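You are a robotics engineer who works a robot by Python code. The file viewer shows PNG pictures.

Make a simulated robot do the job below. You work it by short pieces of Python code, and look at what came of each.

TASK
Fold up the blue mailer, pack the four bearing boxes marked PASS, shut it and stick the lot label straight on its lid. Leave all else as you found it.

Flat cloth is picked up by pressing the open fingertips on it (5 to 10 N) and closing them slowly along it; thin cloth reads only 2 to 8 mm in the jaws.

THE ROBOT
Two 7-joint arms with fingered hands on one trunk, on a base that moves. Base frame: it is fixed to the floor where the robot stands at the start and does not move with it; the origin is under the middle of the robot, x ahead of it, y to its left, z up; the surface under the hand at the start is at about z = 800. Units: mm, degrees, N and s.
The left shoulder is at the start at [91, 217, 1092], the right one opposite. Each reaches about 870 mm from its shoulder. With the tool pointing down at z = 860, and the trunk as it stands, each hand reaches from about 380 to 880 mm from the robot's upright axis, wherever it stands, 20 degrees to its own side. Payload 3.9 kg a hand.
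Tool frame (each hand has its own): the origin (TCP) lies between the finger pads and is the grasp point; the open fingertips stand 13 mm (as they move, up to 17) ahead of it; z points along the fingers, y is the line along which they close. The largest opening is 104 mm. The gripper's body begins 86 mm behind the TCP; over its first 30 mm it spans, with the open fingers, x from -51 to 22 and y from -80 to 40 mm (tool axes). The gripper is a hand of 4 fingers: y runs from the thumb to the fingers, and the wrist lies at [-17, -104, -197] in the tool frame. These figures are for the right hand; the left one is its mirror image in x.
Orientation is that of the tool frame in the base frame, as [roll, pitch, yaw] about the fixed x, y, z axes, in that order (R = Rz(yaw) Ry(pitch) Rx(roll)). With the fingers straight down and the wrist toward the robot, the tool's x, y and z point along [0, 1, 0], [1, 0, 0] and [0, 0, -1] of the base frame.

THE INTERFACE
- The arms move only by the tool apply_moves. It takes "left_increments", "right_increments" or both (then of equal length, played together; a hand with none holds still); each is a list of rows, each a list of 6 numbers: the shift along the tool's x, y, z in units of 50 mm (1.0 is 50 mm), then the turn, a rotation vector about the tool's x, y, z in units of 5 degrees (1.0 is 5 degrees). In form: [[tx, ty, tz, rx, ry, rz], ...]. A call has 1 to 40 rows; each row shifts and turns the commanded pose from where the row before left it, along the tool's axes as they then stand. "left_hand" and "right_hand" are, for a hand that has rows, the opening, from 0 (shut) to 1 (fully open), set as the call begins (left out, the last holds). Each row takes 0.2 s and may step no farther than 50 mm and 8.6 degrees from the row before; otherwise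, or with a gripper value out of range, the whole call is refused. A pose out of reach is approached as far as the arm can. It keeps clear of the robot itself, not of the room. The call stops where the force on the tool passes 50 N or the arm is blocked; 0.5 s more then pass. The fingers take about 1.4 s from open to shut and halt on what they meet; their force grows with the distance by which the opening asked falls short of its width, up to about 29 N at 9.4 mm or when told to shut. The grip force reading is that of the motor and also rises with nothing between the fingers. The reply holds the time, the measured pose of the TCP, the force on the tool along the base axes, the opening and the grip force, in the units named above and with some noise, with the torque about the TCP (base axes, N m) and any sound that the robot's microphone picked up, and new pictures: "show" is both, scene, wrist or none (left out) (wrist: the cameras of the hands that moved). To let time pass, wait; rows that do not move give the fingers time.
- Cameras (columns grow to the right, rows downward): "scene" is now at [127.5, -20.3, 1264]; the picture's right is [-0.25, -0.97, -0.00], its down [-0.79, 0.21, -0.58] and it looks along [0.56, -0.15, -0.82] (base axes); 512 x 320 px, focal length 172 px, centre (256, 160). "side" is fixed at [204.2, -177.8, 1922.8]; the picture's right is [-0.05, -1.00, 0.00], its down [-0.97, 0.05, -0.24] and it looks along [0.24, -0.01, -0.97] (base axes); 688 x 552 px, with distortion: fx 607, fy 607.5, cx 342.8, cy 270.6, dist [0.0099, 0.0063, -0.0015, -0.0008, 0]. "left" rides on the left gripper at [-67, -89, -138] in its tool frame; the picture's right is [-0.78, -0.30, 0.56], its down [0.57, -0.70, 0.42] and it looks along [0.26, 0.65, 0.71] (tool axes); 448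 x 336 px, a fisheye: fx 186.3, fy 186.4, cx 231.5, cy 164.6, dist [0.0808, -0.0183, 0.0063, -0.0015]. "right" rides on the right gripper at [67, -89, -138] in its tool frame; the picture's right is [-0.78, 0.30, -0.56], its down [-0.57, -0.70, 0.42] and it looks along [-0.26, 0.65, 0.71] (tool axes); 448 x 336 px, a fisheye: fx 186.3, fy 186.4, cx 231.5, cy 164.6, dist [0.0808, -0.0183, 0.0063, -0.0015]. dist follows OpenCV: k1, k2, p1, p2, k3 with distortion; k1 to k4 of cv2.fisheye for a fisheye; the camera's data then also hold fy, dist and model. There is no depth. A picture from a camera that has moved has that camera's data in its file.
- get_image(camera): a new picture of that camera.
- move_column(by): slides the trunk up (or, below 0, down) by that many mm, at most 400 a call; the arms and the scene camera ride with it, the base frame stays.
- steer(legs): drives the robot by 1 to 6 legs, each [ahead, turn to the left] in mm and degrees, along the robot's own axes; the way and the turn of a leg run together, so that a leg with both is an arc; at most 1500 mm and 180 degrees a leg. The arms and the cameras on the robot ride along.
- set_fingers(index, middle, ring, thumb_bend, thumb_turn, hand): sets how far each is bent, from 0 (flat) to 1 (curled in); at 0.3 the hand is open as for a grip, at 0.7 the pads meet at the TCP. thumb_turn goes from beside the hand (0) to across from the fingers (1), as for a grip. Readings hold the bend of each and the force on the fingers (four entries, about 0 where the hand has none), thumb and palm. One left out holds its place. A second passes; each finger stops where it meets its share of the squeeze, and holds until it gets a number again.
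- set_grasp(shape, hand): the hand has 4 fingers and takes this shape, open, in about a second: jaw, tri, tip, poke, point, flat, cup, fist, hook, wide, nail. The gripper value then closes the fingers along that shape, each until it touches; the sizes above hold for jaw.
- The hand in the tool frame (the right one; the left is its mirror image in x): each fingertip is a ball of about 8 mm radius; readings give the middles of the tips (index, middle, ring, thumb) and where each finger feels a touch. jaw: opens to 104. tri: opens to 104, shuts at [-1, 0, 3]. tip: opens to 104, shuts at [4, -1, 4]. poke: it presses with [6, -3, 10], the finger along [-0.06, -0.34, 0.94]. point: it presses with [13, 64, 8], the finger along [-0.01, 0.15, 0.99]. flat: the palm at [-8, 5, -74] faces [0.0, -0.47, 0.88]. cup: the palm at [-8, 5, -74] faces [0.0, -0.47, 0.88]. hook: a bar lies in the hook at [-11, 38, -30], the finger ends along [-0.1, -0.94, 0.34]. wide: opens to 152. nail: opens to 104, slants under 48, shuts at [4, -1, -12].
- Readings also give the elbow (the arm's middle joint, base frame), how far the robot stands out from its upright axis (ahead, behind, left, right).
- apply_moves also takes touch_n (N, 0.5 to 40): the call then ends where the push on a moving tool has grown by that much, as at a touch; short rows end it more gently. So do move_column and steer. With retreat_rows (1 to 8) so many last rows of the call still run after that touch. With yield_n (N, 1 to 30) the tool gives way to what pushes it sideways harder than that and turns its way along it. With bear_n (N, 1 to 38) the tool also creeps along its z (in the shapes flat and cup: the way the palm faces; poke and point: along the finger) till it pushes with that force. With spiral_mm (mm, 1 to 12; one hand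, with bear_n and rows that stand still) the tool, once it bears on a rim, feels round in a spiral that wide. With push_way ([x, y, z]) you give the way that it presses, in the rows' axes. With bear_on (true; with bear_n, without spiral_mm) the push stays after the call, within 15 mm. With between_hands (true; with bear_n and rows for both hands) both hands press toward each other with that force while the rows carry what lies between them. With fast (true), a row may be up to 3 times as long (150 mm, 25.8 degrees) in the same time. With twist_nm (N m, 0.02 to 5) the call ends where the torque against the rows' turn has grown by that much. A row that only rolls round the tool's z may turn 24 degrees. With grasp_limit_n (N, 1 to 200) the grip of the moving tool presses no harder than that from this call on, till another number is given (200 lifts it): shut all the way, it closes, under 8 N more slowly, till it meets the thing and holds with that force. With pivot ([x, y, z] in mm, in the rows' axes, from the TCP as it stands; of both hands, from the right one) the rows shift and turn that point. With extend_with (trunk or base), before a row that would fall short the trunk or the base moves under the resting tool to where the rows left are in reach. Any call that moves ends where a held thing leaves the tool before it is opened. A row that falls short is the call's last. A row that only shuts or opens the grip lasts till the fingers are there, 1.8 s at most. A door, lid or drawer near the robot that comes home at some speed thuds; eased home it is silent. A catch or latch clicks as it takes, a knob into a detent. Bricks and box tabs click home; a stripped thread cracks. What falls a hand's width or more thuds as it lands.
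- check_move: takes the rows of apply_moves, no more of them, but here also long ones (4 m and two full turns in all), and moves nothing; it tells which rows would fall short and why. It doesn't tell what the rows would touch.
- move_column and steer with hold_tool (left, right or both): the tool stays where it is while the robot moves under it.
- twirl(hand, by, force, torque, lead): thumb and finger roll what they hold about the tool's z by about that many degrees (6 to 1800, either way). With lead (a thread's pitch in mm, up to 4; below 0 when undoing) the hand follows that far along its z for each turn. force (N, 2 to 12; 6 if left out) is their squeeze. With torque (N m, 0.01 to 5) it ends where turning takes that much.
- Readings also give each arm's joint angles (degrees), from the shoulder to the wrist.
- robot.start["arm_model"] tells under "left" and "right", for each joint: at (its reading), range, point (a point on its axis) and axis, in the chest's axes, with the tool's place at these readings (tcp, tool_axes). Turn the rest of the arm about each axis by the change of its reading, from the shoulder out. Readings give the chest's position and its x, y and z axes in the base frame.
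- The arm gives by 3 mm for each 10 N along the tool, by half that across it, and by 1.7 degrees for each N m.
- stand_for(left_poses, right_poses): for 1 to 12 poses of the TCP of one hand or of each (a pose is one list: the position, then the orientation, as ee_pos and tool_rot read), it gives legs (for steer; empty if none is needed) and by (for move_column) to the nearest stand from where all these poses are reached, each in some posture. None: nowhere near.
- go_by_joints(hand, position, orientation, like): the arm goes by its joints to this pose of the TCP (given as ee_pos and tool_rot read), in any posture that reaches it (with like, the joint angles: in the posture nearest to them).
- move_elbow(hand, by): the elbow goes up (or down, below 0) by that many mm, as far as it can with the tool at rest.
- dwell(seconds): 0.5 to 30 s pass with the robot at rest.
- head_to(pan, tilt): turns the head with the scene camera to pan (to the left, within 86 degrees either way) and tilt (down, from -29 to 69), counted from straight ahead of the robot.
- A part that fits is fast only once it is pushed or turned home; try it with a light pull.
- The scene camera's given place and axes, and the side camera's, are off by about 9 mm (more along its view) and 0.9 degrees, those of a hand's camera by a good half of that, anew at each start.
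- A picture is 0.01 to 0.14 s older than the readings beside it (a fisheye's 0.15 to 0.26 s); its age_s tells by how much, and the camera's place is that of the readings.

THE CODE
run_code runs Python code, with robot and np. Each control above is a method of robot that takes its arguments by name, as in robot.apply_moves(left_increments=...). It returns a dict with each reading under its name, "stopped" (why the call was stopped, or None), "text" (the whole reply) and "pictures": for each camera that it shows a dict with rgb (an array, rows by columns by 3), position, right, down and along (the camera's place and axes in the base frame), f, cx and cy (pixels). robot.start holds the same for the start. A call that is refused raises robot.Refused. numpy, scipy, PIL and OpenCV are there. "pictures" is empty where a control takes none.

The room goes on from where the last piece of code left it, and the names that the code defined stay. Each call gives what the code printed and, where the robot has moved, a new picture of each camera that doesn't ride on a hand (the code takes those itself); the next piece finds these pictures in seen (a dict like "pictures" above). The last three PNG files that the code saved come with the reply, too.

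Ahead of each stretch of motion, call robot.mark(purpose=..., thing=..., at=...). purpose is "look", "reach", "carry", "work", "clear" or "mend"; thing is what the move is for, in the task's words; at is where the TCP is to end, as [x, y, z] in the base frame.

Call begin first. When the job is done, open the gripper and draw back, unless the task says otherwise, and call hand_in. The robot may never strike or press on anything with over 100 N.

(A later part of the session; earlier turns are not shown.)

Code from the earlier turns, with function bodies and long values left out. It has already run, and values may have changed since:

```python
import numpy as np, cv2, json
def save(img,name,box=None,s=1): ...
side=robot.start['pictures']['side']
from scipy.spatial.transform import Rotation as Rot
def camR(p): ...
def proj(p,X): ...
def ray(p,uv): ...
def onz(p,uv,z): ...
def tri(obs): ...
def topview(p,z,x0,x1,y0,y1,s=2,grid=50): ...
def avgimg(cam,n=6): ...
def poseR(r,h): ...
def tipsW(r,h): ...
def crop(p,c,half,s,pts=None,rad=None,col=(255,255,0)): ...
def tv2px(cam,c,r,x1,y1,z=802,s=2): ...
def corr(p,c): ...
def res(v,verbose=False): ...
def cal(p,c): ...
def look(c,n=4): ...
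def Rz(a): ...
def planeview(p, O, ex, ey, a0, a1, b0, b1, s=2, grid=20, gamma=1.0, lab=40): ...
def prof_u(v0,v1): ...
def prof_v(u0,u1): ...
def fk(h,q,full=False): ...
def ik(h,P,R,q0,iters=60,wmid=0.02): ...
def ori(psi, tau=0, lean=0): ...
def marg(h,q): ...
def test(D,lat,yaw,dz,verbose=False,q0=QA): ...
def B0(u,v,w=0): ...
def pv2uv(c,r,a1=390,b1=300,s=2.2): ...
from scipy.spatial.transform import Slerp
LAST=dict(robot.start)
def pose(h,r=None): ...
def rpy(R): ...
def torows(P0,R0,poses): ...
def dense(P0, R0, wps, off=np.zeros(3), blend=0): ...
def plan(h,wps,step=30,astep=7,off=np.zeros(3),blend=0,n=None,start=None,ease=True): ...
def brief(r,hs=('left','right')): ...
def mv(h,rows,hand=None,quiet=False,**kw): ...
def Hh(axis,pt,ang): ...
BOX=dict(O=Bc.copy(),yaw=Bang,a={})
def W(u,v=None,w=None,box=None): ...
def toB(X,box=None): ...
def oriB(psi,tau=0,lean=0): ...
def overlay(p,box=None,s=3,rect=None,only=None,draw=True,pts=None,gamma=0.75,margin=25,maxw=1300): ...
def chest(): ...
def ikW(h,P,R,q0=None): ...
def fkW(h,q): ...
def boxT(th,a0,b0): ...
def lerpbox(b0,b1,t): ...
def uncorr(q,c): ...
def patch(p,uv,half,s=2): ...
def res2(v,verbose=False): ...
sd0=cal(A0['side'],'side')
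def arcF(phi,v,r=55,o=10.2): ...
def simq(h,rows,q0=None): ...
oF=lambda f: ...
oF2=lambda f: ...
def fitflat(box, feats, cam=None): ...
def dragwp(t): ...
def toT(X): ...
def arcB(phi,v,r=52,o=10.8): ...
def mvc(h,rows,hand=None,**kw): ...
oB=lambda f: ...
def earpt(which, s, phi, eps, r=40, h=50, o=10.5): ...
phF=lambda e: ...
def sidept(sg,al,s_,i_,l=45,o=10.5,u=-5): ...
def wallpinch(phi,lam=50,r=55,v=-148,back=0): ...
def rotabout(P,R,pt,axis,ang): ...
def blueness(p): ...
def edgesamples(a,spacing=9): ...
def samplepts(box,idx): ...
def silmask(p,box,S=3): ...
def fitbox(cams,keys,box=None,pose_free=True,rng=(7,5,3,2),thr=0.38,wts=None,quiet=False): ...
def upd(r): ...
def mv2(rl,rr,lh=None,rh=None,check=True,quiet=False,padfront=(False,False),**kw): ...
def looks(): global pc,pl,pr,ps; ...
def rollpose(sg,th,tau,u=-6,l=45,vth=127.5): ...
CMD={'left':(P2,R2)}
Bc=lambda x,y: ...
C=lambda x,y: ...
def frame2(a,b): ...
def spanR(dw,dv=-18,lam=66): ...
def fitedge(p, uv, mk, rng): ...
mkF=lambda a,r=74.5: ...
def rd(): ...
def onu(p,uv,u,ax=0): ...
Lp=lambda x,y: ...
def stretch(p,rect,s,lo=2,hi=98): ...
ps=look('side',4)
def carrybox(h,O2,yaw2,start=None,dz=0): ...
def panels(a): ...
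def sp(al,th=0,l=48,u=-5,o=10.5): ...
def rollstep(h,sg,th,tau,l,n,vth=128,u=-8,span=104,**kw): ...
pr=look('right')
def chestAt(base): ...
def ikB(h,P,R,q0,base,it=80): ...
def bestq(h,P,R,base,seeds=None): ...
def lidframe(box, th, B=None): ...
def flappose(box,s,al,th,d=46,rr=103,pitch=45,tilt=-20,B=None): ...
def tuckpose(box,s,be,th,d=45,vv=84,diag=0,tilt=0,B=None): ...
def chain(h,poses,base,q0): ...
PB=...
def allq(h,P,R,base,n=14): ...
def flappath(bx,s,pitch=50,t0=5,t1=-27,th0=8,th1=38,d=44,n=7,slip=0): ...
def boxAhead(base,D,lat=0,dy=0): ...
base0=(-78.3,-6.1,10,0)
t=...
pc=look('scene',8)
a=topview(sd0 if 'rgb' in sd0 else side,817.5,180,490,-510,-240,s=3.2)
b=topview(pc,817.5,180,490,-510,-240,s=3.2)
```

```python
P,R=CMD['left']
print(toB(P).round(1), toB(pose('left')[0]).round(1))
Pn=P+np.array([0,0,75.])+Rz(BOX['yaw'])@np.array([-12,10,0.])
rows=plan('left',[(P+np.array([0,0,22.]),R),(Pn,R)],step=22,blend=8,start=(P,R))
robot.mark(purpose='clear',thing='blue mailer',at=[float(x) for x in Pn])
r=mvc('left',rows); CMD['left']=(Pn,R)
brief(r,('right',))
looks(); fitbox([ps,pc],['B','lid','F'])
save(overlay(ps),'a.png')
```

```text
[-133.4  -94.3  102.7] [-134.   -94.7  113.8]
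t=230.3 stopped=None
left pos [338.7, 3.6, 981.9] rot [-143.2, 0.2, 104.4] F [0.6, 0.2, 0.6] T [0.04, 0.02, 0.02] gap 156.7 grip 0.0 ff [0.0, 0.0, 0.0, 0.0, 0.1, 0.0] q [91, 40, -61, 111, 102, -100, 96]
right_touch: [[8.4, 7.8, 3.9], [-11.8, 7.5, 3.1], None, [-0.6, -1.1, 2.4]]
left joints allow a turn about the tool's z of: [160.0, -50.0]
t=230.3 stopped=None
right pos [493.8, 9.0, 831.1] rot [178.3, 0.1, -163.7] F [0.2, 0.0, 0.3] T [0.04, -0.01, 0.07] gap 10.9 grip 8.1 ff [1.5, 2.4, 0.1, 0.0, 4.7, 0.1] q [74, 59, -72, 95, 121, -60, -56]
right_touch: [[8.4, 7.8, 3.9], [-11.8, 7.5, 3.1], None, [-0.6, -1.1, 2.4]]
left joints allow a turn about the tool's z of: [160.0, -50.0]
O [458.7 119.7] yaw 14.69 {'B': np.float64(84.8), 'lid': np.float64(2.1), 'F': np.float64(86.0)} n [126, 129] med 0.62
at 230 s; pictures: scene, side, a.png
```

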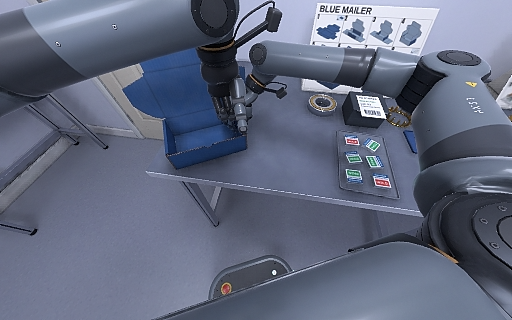

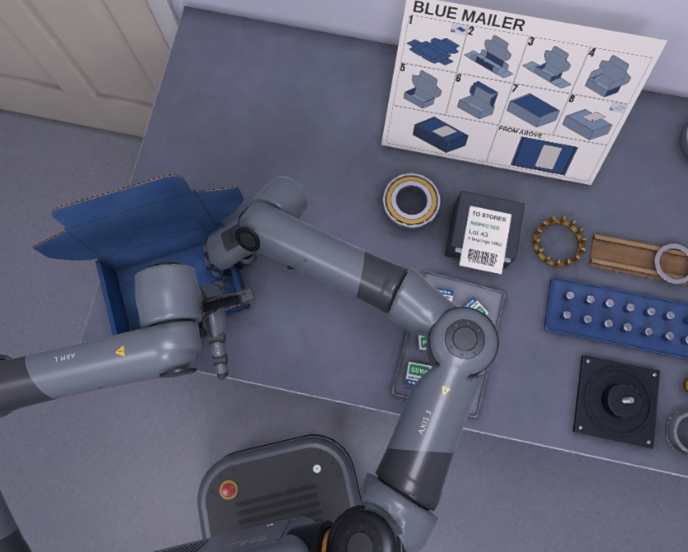

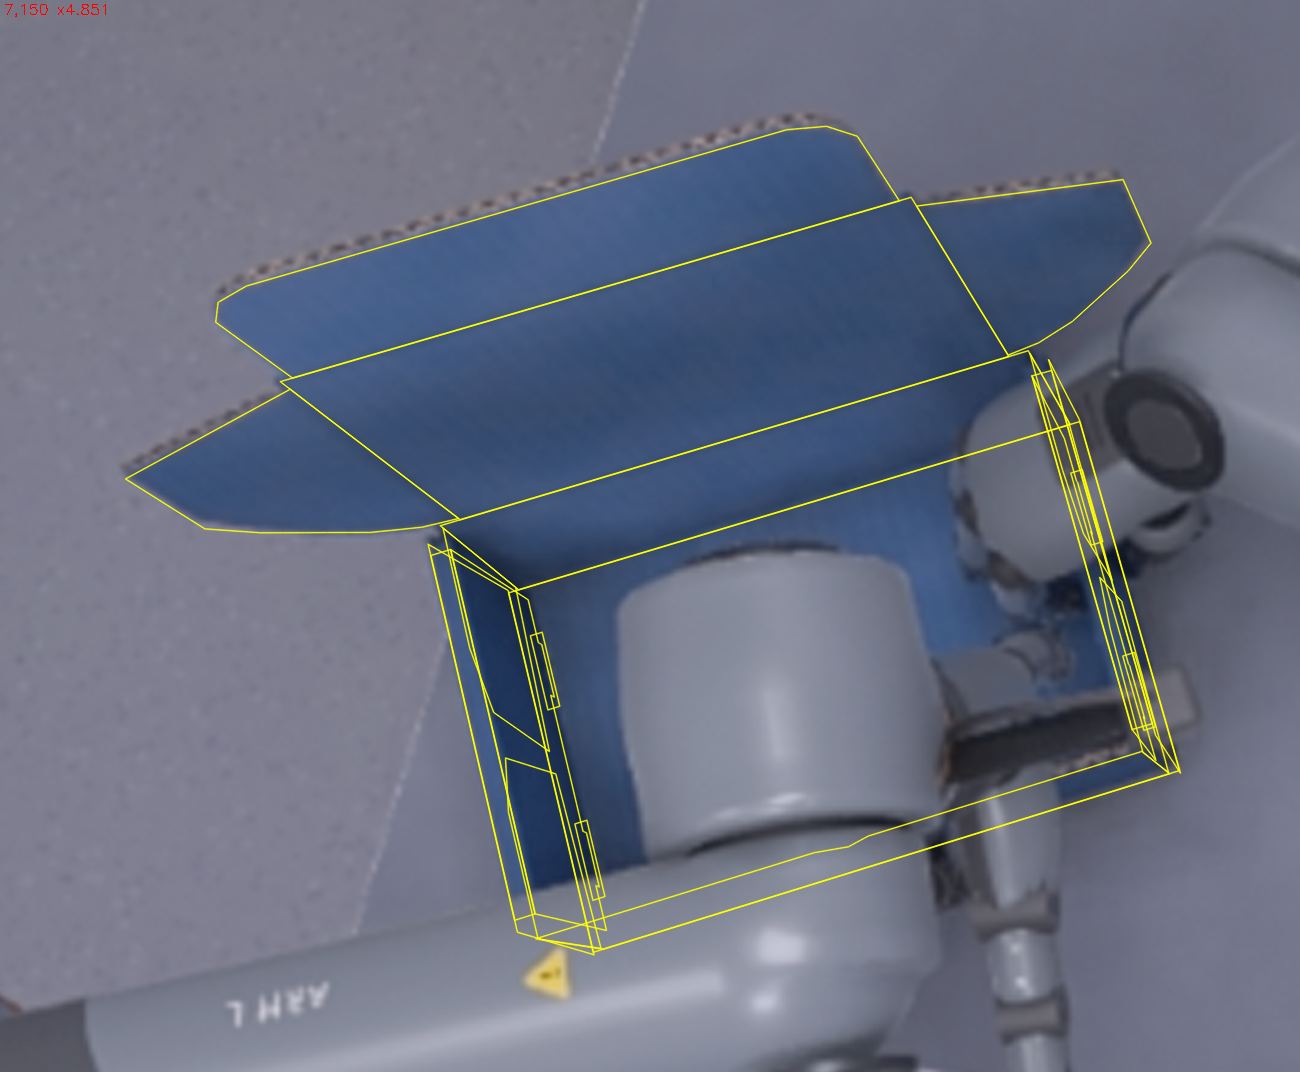

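```python
def handballs(h,g=40,kind='jaw'):
    m=-1 if h=='left' else 1; B=[]
    def cap(a,b,r1,r2,n=4):
        for t in np.linspace(0,1,n): B.append(np.r_[np.array(a)*(1-t)+np.array(b)*t,r1*(1-t)+r2*t])
    yt=g/2+8; k=g/104
    xs=[(7+5*k,12),(-11,-11),(-30-5*k,-35)]
    for i,(xt,xm) in enumerate(xs):
        pip=(xm,47+16*k,-35-8*k)
        if kind=='tri' and i==2: cap((xm,32,-74),(xm,35,-30),12,11); cap((xm,35,-30),(xm+4,-15,-40),11,8.5); continue
        cap((xm,32,-74),pip,12,11); cap(pip,(xt,yt,3),11,8.5,5)
    cap((0,-40,-95),(0,-42-16*k,-40),15,11); cap((0,-42-16*k,-40),(0,-yt,2),11,8.5,5)
    for x in (-36,7):
        for y in (-65,-35,-5,25): B.append(np.array([x,y,-101,16.]))
    cap((-15,-50,-135),(-17,-104,-197),34,48); B.append(np.array([67,-89,-138,22.])); B.append(np.array([40,-90,-155,15.]))
    B=np.array(B); B[:,0]*=m; return B
def polydist(X,q):
    c=q.mean(0); n=np.linalg.svd(q-c)[2][2]; e1=(q[1]-q[0])/np.linalg.norm(q[1]-q[0]); e2=np.cross(n,e1)
    q2=np.c_[(q-c)@e1,(q-c)@e2].astype(np.float32); out=[]
    for x in X:
        d=cv2.pointPolygonTest(q2,(float((x-c)@e1),float((x-c)@e2)),True); out.append(np.hypot(min(d,0),(x-c)@n))
    return np.array(out)
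def clear(h,P,R,box=None,g=40,kind='jaw',skip=(),notips=False):
    box=box or BOX; B=handballs(h,g,kind)
    if notips: B=B[B[:,2]<-8]
    X=toB(P+B[:,:3]@R.T,box); best=(1e9,None,None)
    for k,q in panels(box['a']).items():
        if k.startswith(('slot','e')) or k in skip: continue
        d=polydist(X,q)-B[:,3]-1.25; i=d.argmin()
        if d[i]<best[0]: best=(round(float(d[i]),1),k,B[i,:3].round().tolist())
    return best
def rowposes(P,R,rows):
    out=[]
    for row in rows:
        P=P+R@(np.array(row[:3])*50); R=R@Rot.from_rotvec(np.radians(np.array(row[3:])*5)).as_matrix(); out.append((P,R))
    return out
BOX['a']['B']=86; BOX['a']['lid']=1
O2=(484,-86); yaw2=-8
P2,R2,B2=carrybox('right',O2,yaw2,start=pose('right'))
Pm,Rm,_=carrybox('right',((458.7+484)/2+4,(119.7-86)/2),(14.7-8)/2,start=pose('right'))
rr=plan('right',[(Pm,Rm),(P2,R2)],step=17,astep=2.5,blend=30)
bxa=boxAhead(base0,620)
Pf,Rf=flappose(bxa,1,0,8,d=44,pitch=50,tilt=5); Pr=Pf-Rf[:,2]*130
PL,RL=pose('left')
rl=plan('left',[(PL+np.array([10,120,70.]),Slerp([0,1],Rot.from_matrix([RL,Rf]))(0.4).as_matrix()),(Pr,Rf)],step=30,astep=6,blend=60,n=len(rr))
print(len(rl),len(rr),Pr.round())
Pr0,Rr0=pose('right')
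for (p,r_),(p2,r2) in zip(rowposes(PL,RL,rl),rowposes(Pr0,Rr0,rr)):
    Q=r2@Rr0.T; b=dict(O=p2+Q@(BOX['O']-Pr0),yaw=BOX['yaw']+np.degrees(np.arctan2(Q[1,0],Q[0,0])),a=BOX['a'])
    print(clear('left',p,r_,b,g=104)[:2],toT(W(-75,117,0,box=b)).round() if True else '',end=' | ')
print(robot.check_move(left_increments=rl,right_increments=rr)['text'][:200])
```

```text
15 15 [ 544.  341. 1080.]
(73.1, 'F') [ 19. -95.] | (87.9, 'F') [  25. -103.] | (103.9, 'F') [  33. -114.] | (109.6, 'tuck') [  41. -124.] | (99.8, 'tuck') [  50. -135.] | (91.7, 'tuck') [  59. -146.] | (94.6, 'dL') [  67. -157.] | (89.4, 'dL') [  76. -169.] | (94.9, 'dL') [  84. -180.] | (115.0, 'dL') [  92. -192.] | (144.7, 'dL') [ 101. -204.] | (179.6, 'dL') [ 109. -216.] | (217.6, 'dL') [ 118. -228.] | (252.9, 'dL') [ 124. -238.] | (276.7, 'dL') [ 127. -242.] | every row is in reach
left fingertips at the last pose, as now bent (base frame): [[632.0, 364.0, 1121.0], [521.0, 369.0, 1099.0], [516.0, 385.0, 1090.0], [471.0, 333.0, 1069.0]]
right fingertips at t
at 230 s; pictures: scene, side
```

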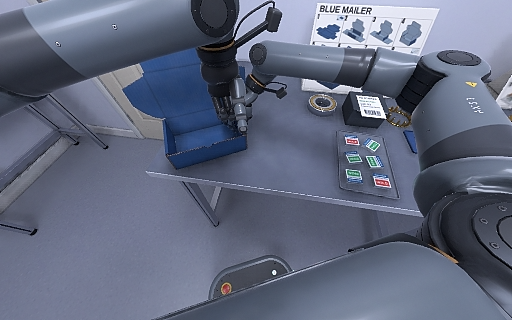

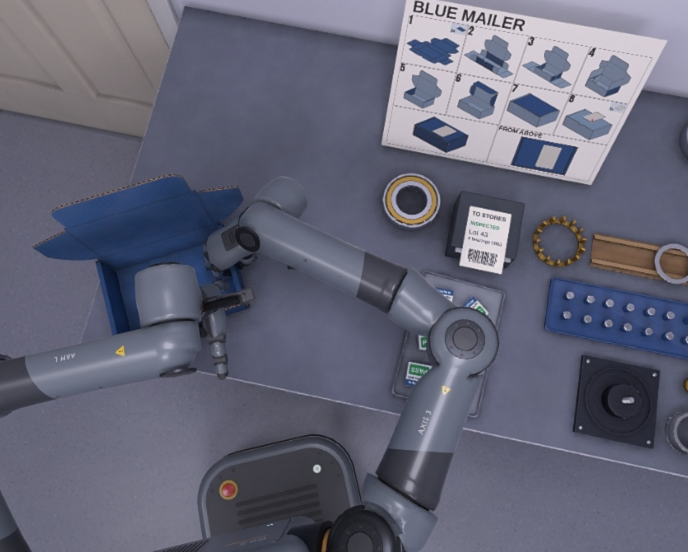

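```python
robot.mark(purpose='carry',thing='blue mailer',at=[float(x) for x in P2])
r=mv2(rl,rr,lh=0.36,rh=0.0,grasp_limit_n=20)
CMD['left']=(Pr,Rf); CMD['right']=(P2,R2)
BOX.update(O=B2['O'],yaw=B2['yaw'])
looks(); fitbox([ps,pc],['B','lid','F'],rng=(12,8,5,3,2))
save(overlay(ps),'a.png'); save(overlay(pc),'b.png')
```

```text
t=233.8 stopped=None
left pos [545.3, 342.2, 1080.9] rot [170.2, 40.1, 96.8] F [-0.5, 0.0, -0.4] T [0.02, 0.01, 0.04] gap 36.6 grip 0.1 ff [0.0, 0.1, 0.1, 0.0, 0.0, 0.1] q [60, 80, -38, 100, 96, -49, 49]
right pos [473.9, -201.6, 832.3] rot [177.9, 0.1, 173.5] F [0.1, 0.6, 0.0] T [0.03, 0.0, 0.07] gap 10.3 grip 19.7 ff [7.9, 6.4, 1.1, 0.0, 14.8, 0.1] q [63, 94, -70, 110, 130, -51, -59]
right_touch: [[8.5, 9.8, 3.1], [-11.1, 9.5, 2.7], [-30.1, 7.3, 0.1], [-0.6, 0.7, 1.9]]
left joints allow a turn about the tool's z of: [100.0, -120.0]
right joints allow a turn about the tool's z of: [30.0, -150.0]
O [489.9 -83.7] yaw -10.07 {'B': np.float64(86.3), 'lid': np.float64(0.2), 'F': np.float64(92.1)} n [191, 186] med 0.7
at 234 s; pictures: scene, side, a.png, b.png
```

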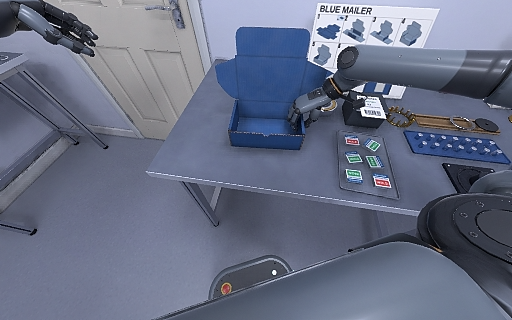

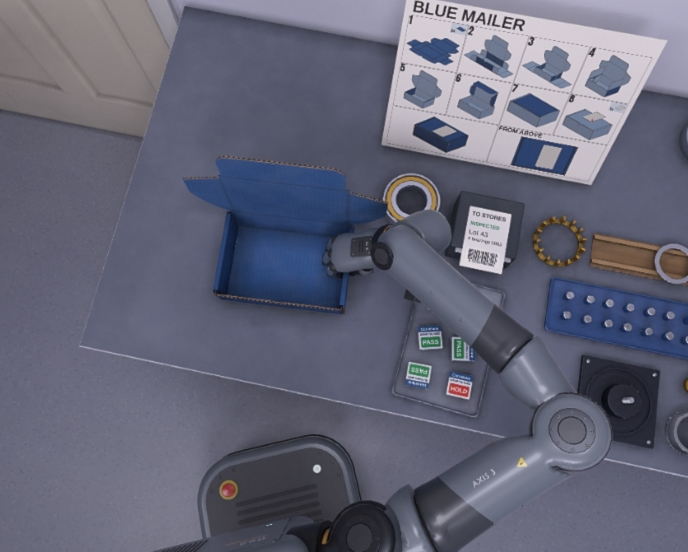

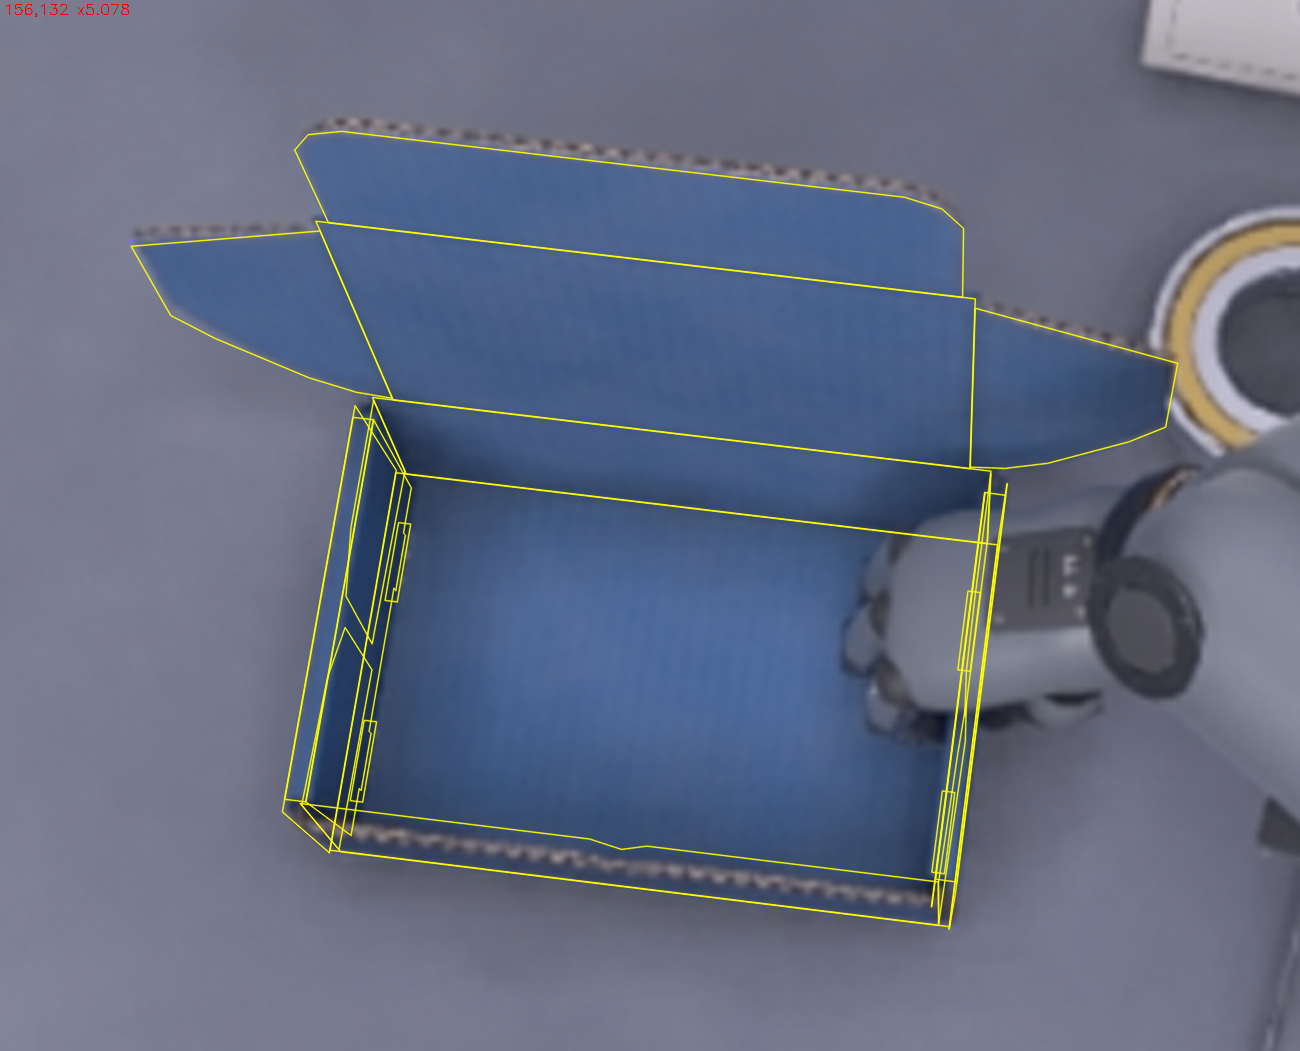

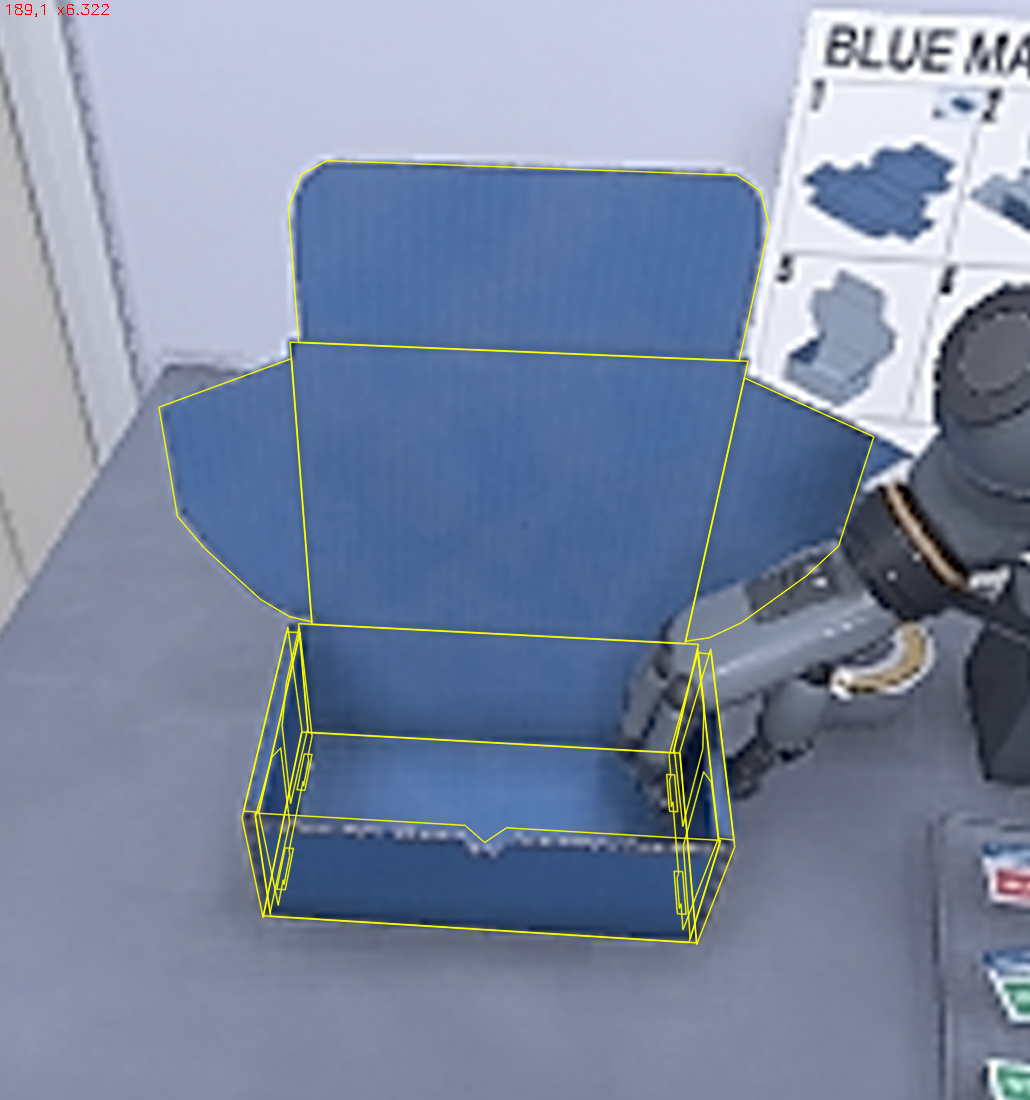

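```python
BOX['a']['F']=87.5
P,R=CMD['right']; Pn=P+np.array([0,0,88.])
rows=[[0.]*6]*2+plan('right',[(Pn,R)],step=26,start=(P,R))
robot.mark(purpose='clear',thing='blue mailer',at=[float(x) for x in Pn])
r=mvc('right',rows,hand=0.30); CMD['right']=(Pn,R)
looks(); fitbox([ps,pc],['B','lid'])
save(overlay(pr,rect=(0,0,448,336),s=2.8),'a.png')
for base in [(-128,-6,-10,0)]:
    for k,(x,y,ps_) in PB.items():
        o,q=chain('right',[(np.array([x,y,900.]),ori(ps_)),(np.array([x,y,815.]),ori(ps_))],base,np.array(LAST['right_joint angles'])); print(' ',k,o,q)
```

```text
t=237.2 stopped=None
right pos [474.0, -203.4, 916.1] rot [177.9, 0.1, 173.4] F [-0.7, 0.9, -0.1] T [0.01, -0.04, -0.01] gap 44.6 grip 0.1 ff [0.1, 0.1, 0.0, 0.0, 0.0, 0.1] q [68, 99, -63, 111, 134, -61, -54]
right joints allow a turn about the tool's z of: [190.0, -150.0]
O [490.  -85.3] yaw -10.25 {'B': np.float64(85.9), 'lid': np.float64(0.8)} n [185, 198] med 0.82
  P4 [(22, 0), (23, 0)] [ 26.  84. -28. 121. 113. -64. -52.]
  P1 [(9, 0), (12, 0)] [ 39.  91. -57. 132.  48. -47.  57.]
  P3 [(29, 0), (32, 0)] [ 36.  75. -32.  97. 117. -83. -74.]
  P2 [(4, 0), (10, 0)] [  71.   56.  -67.   56.  121. -105. -118.]
  P2b [(39, 0), (41, 0)] [ 37.  83. -41. 103. 100. -50. -23.]
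  P4b [(2, 79), (2, 25)] [  7.  82. -28. 142.  33. -70.  72.]
at 237 s; pictures: scene, side, a.png
```

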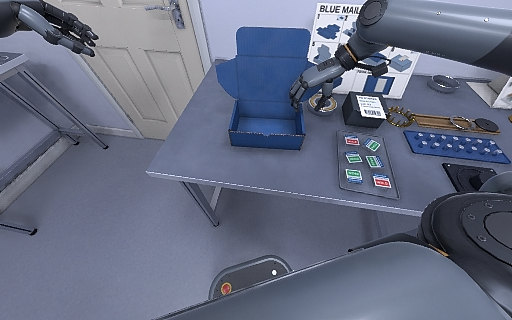

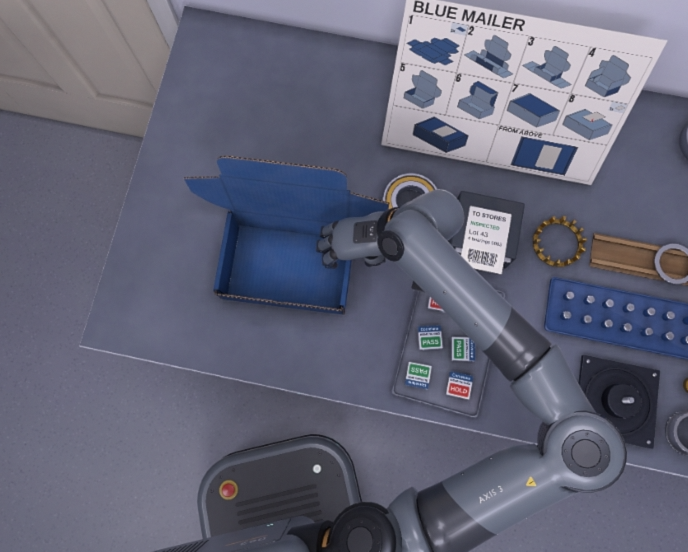

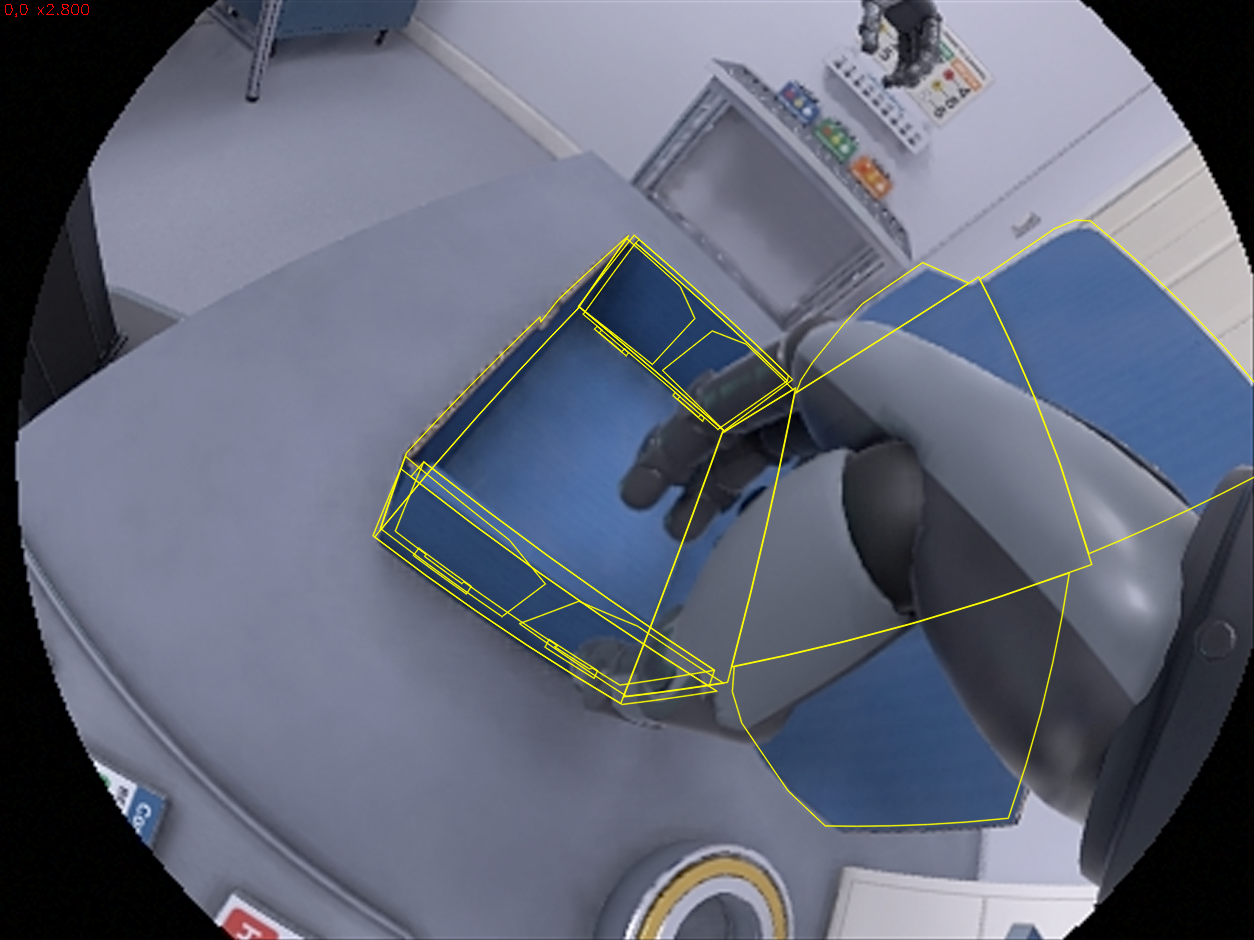

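```python
P,R=pose('right'); b0=np.array([-78.3,-6.1,0]); 
Pn=np.array([-128,-6,0])+Rz(-20)@(P-b0); print(Pn.round())
robot.mark(purpose='reach',thing='bearing box marked PASS',at=[float(x) for x in Pn])
r=upd(robot.steer(legs=[[-50,-20]])); brief(r); print(r['robot x, y, heading'], r['head pan, tilt'])
CMD['left']=pose('left'); CMD['right']=pose('right')
looks()
save(overlay(pr,rect=(0,0,448,336),s=2.8,draw=False),'a.png')
save(np.hstack([topview(pr,817.5,180,490,-510,-240,s=3.2),topview(pc,817.5,180,490,-510,-240,s=3.2)]),'b.png')
```

```text
[ 324. -380.  916.]
t=239.2 stopped=None
left pos [578.0, 98.0, 1081.1] rot [170.1, 39.9, 76.1] F [-1.0, 0.7, 0.1] T [-0.01, 0.02, -0.02] gap 36.6 grip 0.0 ff [0.1, 0.0, 0.0, 0.0, 0.0, 0.1] q [60, 80, -38, 100, 96, -49, 49]
right pos [318.0, -386.7, 917.2] rot [178.0, 0.1, 152.6] F [-0.2, -0.1, -0.2] T [0.01, 0.01, 0.03] gap 44.6 grip 0.1 ff [0.0, 0.0, 0.1, 0.0, 0.1, 0.0] q [68, 99, -63, 111, 134, -61, -54]
[-130.5, -6.3, -10.6] [-14.7, 54.6]
at 239 s; pictures: scene, side, a.png, b.png
```

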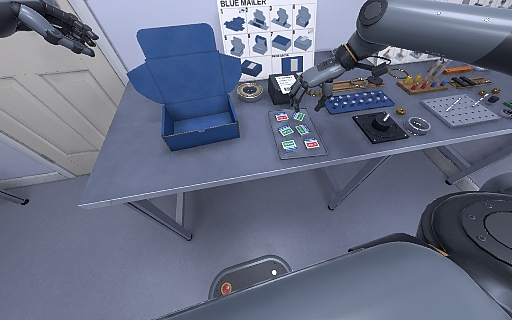

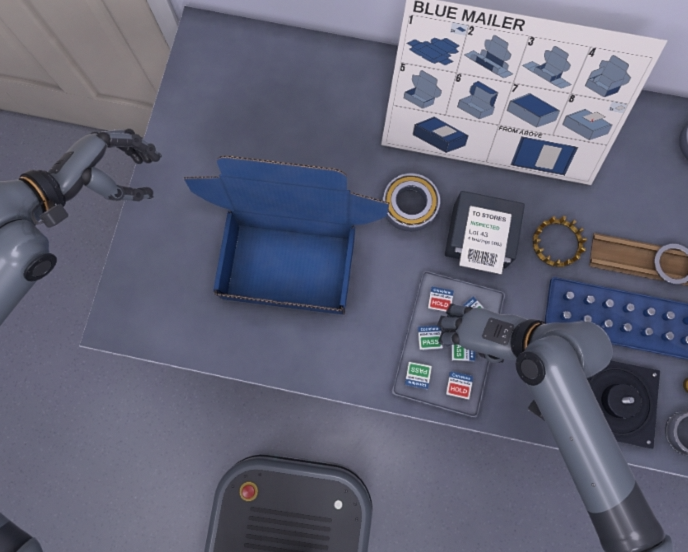

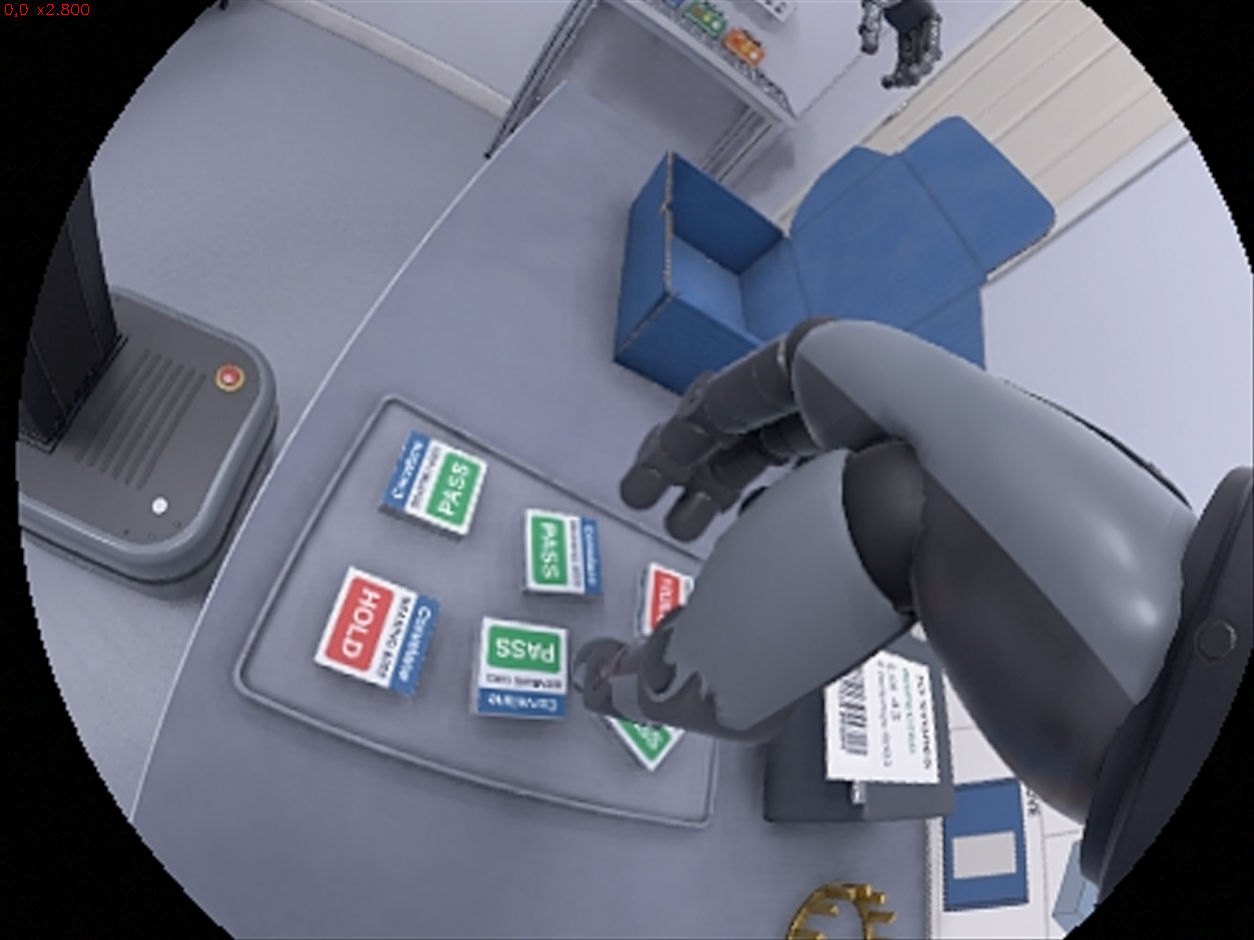

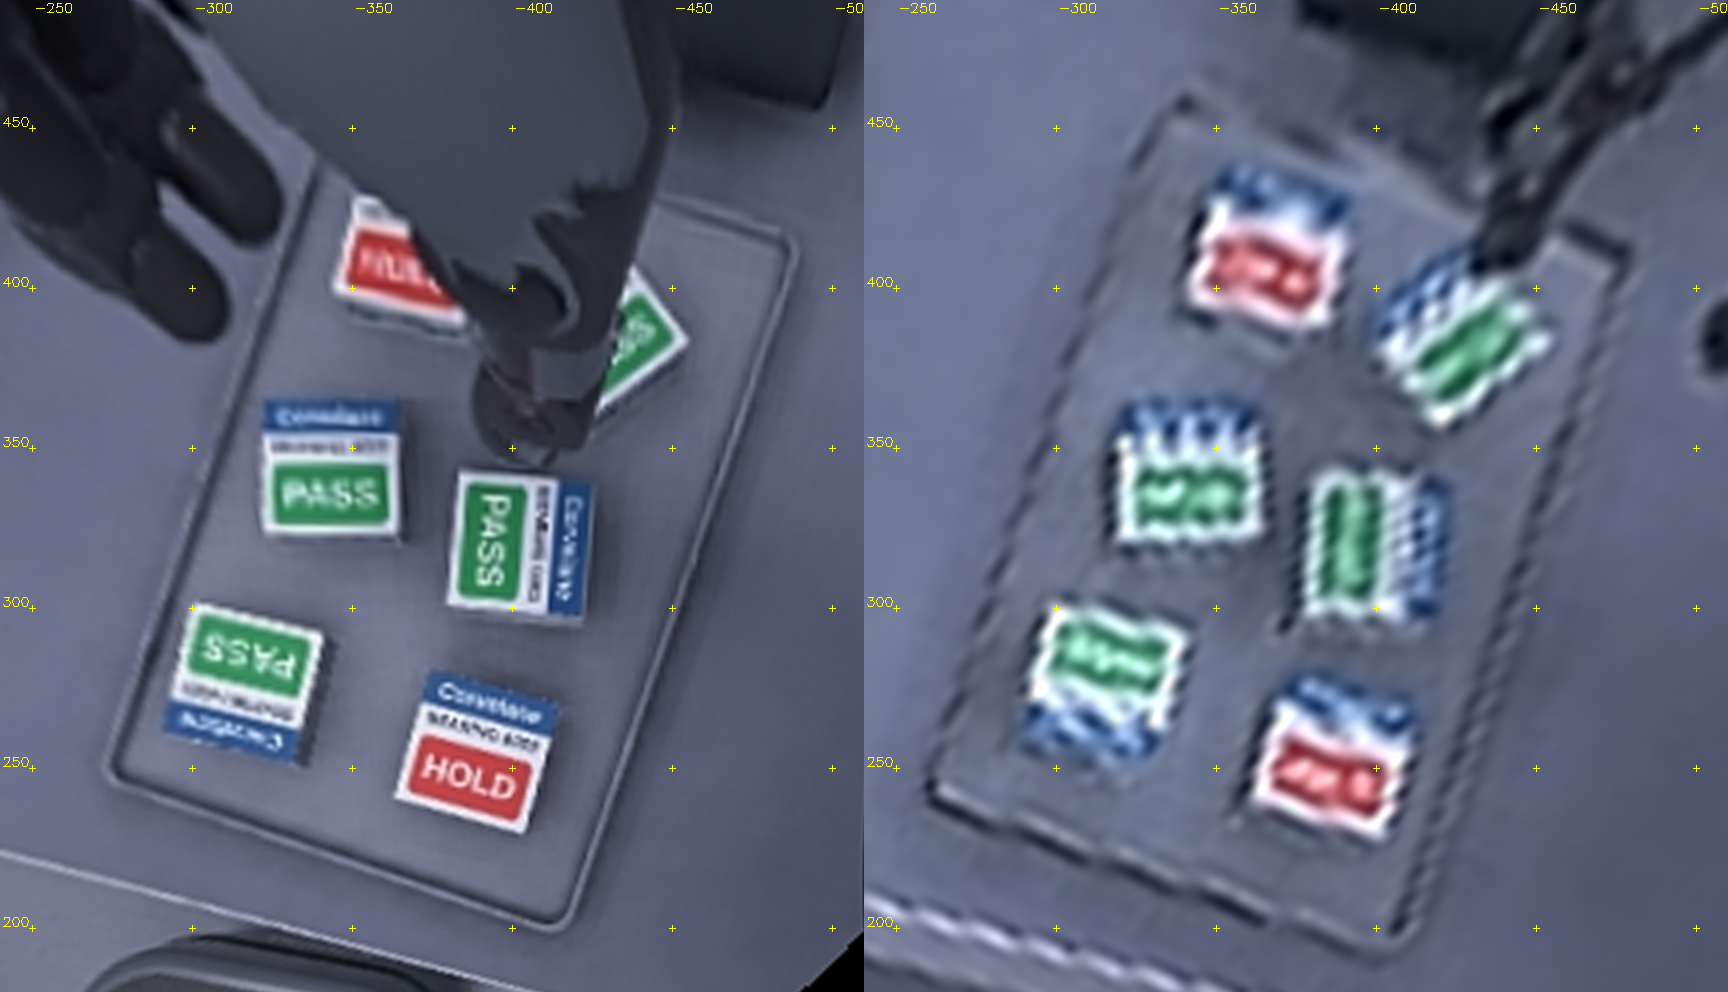

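```python
def gv(p,z,cx,cy,hw,s=3):
    im=topview(p,z,cx-hw,cx+hw,cy-hw,cy+hw,s=s,grid=0).astype(np.float32); return im
def shift(a,b,s=3,m=24):
    A=cv2.GaussianBlur(a,(0,0),2.5); Bq=cv2.GaussianBlur(b,(0,0),2.5)
    r=cv2.matchTemplate(A,Bq[m:-m,m:-m],cv2.TM_CCOEFF_NORMED); _,mx,_,loc=cv2.minMaxLoc(r)
    return np.array([-(loc[1]-m)/s,-(loc[0]-m)/s]),mx   # where b's content lies in a (dx,dy)
cent={'P4':(276,-314.5),'P1':(343,-342),'P3':(319.5,-400.5),'H2':(254,-387)}
for k,(x,y) in cent.items():
    for z in (812,815,818):
        a=gv(sd0,z,x,y,32); print(k,z,'hand-side',shift(gv(pr,z,x,y,32),a)[0].round(1),'scene-side',shift(gv(pc,z,x,y,32),a)[0].round(1),end=' || ')
    print()
print(pr['position'],pc['position'],sd0['position'])
ims=[]
for z in (804,808,812):
    a=topview(sd0,z,190,480,-500,-250,s=2.2).astype(float); b=topview(pr,z,190,480,-500,-250,s=2.2).astype(float)
    g=lambda i:(i.mean(2)-cv2.GaussianBlur(i.mean(2),(0,0),8))*3+128
    ims.append(np.clip(np.dstack([g(a),g(b),g(b)]),0,255).astype(np.uint8))
save(np.hstack(ims),'a.png')
```

```text
P4 812 hand-side [1.  2.7] scene-side [ 3.  -2.3] || P4 815 hand-side [0.7 0.7] scene-side [ 1.3 -1. ] || P4 818 hand-side [ 0.  -1.3] scene-side [-0.7  0.3] || 
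P1 812 hand-side [2.3 2. ] scene-side [ 3.  -2.3] || P1 815 hand-side [1.  0.3] scene-side [ 1. -1.] || P1 818 hand-side [ 0.  -1.3] scene-side [-1.   0.7] || 
P3 812 hand-side [1.7 0.3] scene-side [ 2.7 -3. ] || P3 815 hand-side [ 0.7 -0.7] scene-side [ 0.7 -1. ] || P3 818 hand-side [-0.3 -1.7] scene-side [-1.   0.7] || 
H2 812 hand-side [0.7 0.7] scene-side [ 2.7 -3. ] || H2 815 hand-side [ 0.3 -0.3] scene-side [ 1.  -1.3] || H2 818 hand-side [ 0.  -1.7] scene-side [-0.7  0.3] || 
[ 225.0029827  -432.56670018 1044.35703712] [  -4.43563244  -50.658103   1254.32460604] [ 208.21292374 -180.40196581 1928.02193079]
at 239 s; pictures: a.png
```

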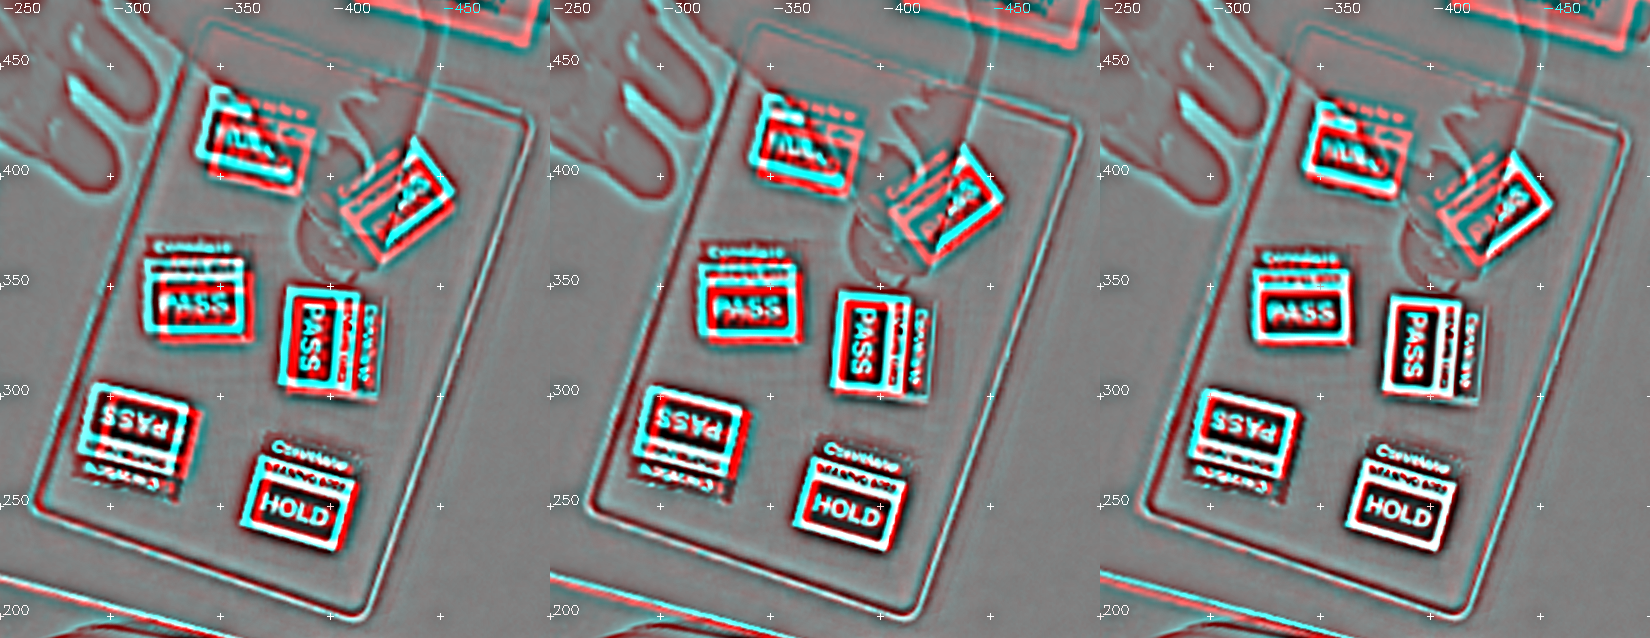

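```python
print(LAST['right_fingertips'], LAST['left_fingertips'])
pr=look('right',8)
a=topview(pr,807,220,330,-350,-255,s=7,grid=10); b=topview(pr,816,220,330,-350,-255,s=7,grid=10)
save(np.hstack([a,b]),'a.png')
base1=(-130.5,-6.3,-10.6,0)
for dz in (0,100,150,200):
  bs=(-130.5,-6.3,-10.6,dz)
  for nm,(x,y,ps_) in {'P4b':(276.5,-315.5,-13),'P4c':(276.5,-315.5,167),'P1':(344.5,-342,1),'P3':(320,-401,85),'P2':(387,-425,38)}.items():
    o,q=chain('right',[(np.array([x,y,870.]),ori(62+(ps_-62)/2)),(np.array([x,y,870.]),ori(ps_)),(np.array([x,y,817.]),ori(ps_))],bs,np.array(LAST['right_joint angles'])); print(dz,nm,o,q)
```

```text
[[9.5, 29.5, 4.0], [-11.6, 29.8, 3.6], [-32.0, 30.0, -0.6], [-0.4, -31.0, 3.1]] [[-9.4, 26.5, 3.8], [11.4, 26.6, 4.3], [31.6, 27.6, 1.2], [0.3, -27.6, 3.0]]
0 P4b [(2, 13), (2, 48), (2, 16)] [  8.  77. -27. 142.  32. -74.  68.]
0 P4c [(26, 0), (11, 0), (15, 0)] [  80.   67.  -83.  102.  124. -100. -127.]
0 P1 [(18, 0), (11, 0), (13, 0)] [ 36.  88. -52. 131.  48. -51.  56.]
0 P3 [(41, 0), (29, 0), (32, 0)] [ 35.  73. -30.  97. 114. -83. -71.]
0 P2 [(48, 0), (42, 0), (43, 0)] [ 31.  74. -29. 101.  93. -59. -25.]
100 P4b [(7, 0), (3, 0), (10, 0)] [ 10.  75. -48. 134.  15. -62.  76.]
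100 P4c [(33, 0), (18, 0), (21, 0)] [  69.   60.  -82.   96.  113.  -94. -130.]
100 P1 [(22, 0), (17, 0), (23, 0)] [ 28.  77. -57. 121.  32. -46.  59.]
100 P3 [(44, 0), (35, 0), (37, 0)] [ 30.  65. -33.  91. 106. -78. -78.]
100 P2 [(51, 0), (45, 0), (49, 0)] [ 26.  66. -33.  95.  87. -52. -30.]
150 P4b [(12, 0), (9, 0), (17, 0)] [  8.  69. -51. 127.   8. -58.  76.]
150 P4c [(35, 0), (20, 0), (23, 0)] [  63.   55.  -82.   91.  108.  -92. -132.]
150 P1 [(27, 0), (22, 0), (29, 0)] [ 23.  70. -57. 115.  25. -43.  58.]
150 P3 [(48, 0), (37, 0), (39, 0)] [ 29.  60. -35.  85. 103. -76. -82.]
150 P2 [(55, 0), (49, 0), (55, 0)] [ 25.  60. -35.  89.  85. -50. -35.]
200 P4b [(19, 0), (17, 0), (26, 0)] [  5.  61. -52. 118.   2. -54.  74.]
200 P4c [(38, 0), (22, 0), (25, 0)] [  58.   49.  -82.   84.  104.  -90. -135.]
200 P1 [(32, 0), (29, 0), (37, 0)] [ 18.  63. -55. 107.  20. -40.  56.]
200 P3 [(51, 0), (39, 0), (40, 0)] [ 28.  54. -36.  78.  99. -75. -87.]
200 P2 [(61, 0), (54, 0), (62, 0)] [ 24.  54. -35.  82.  83. -48. -40.]
at 239 s; pictures: a.png
```

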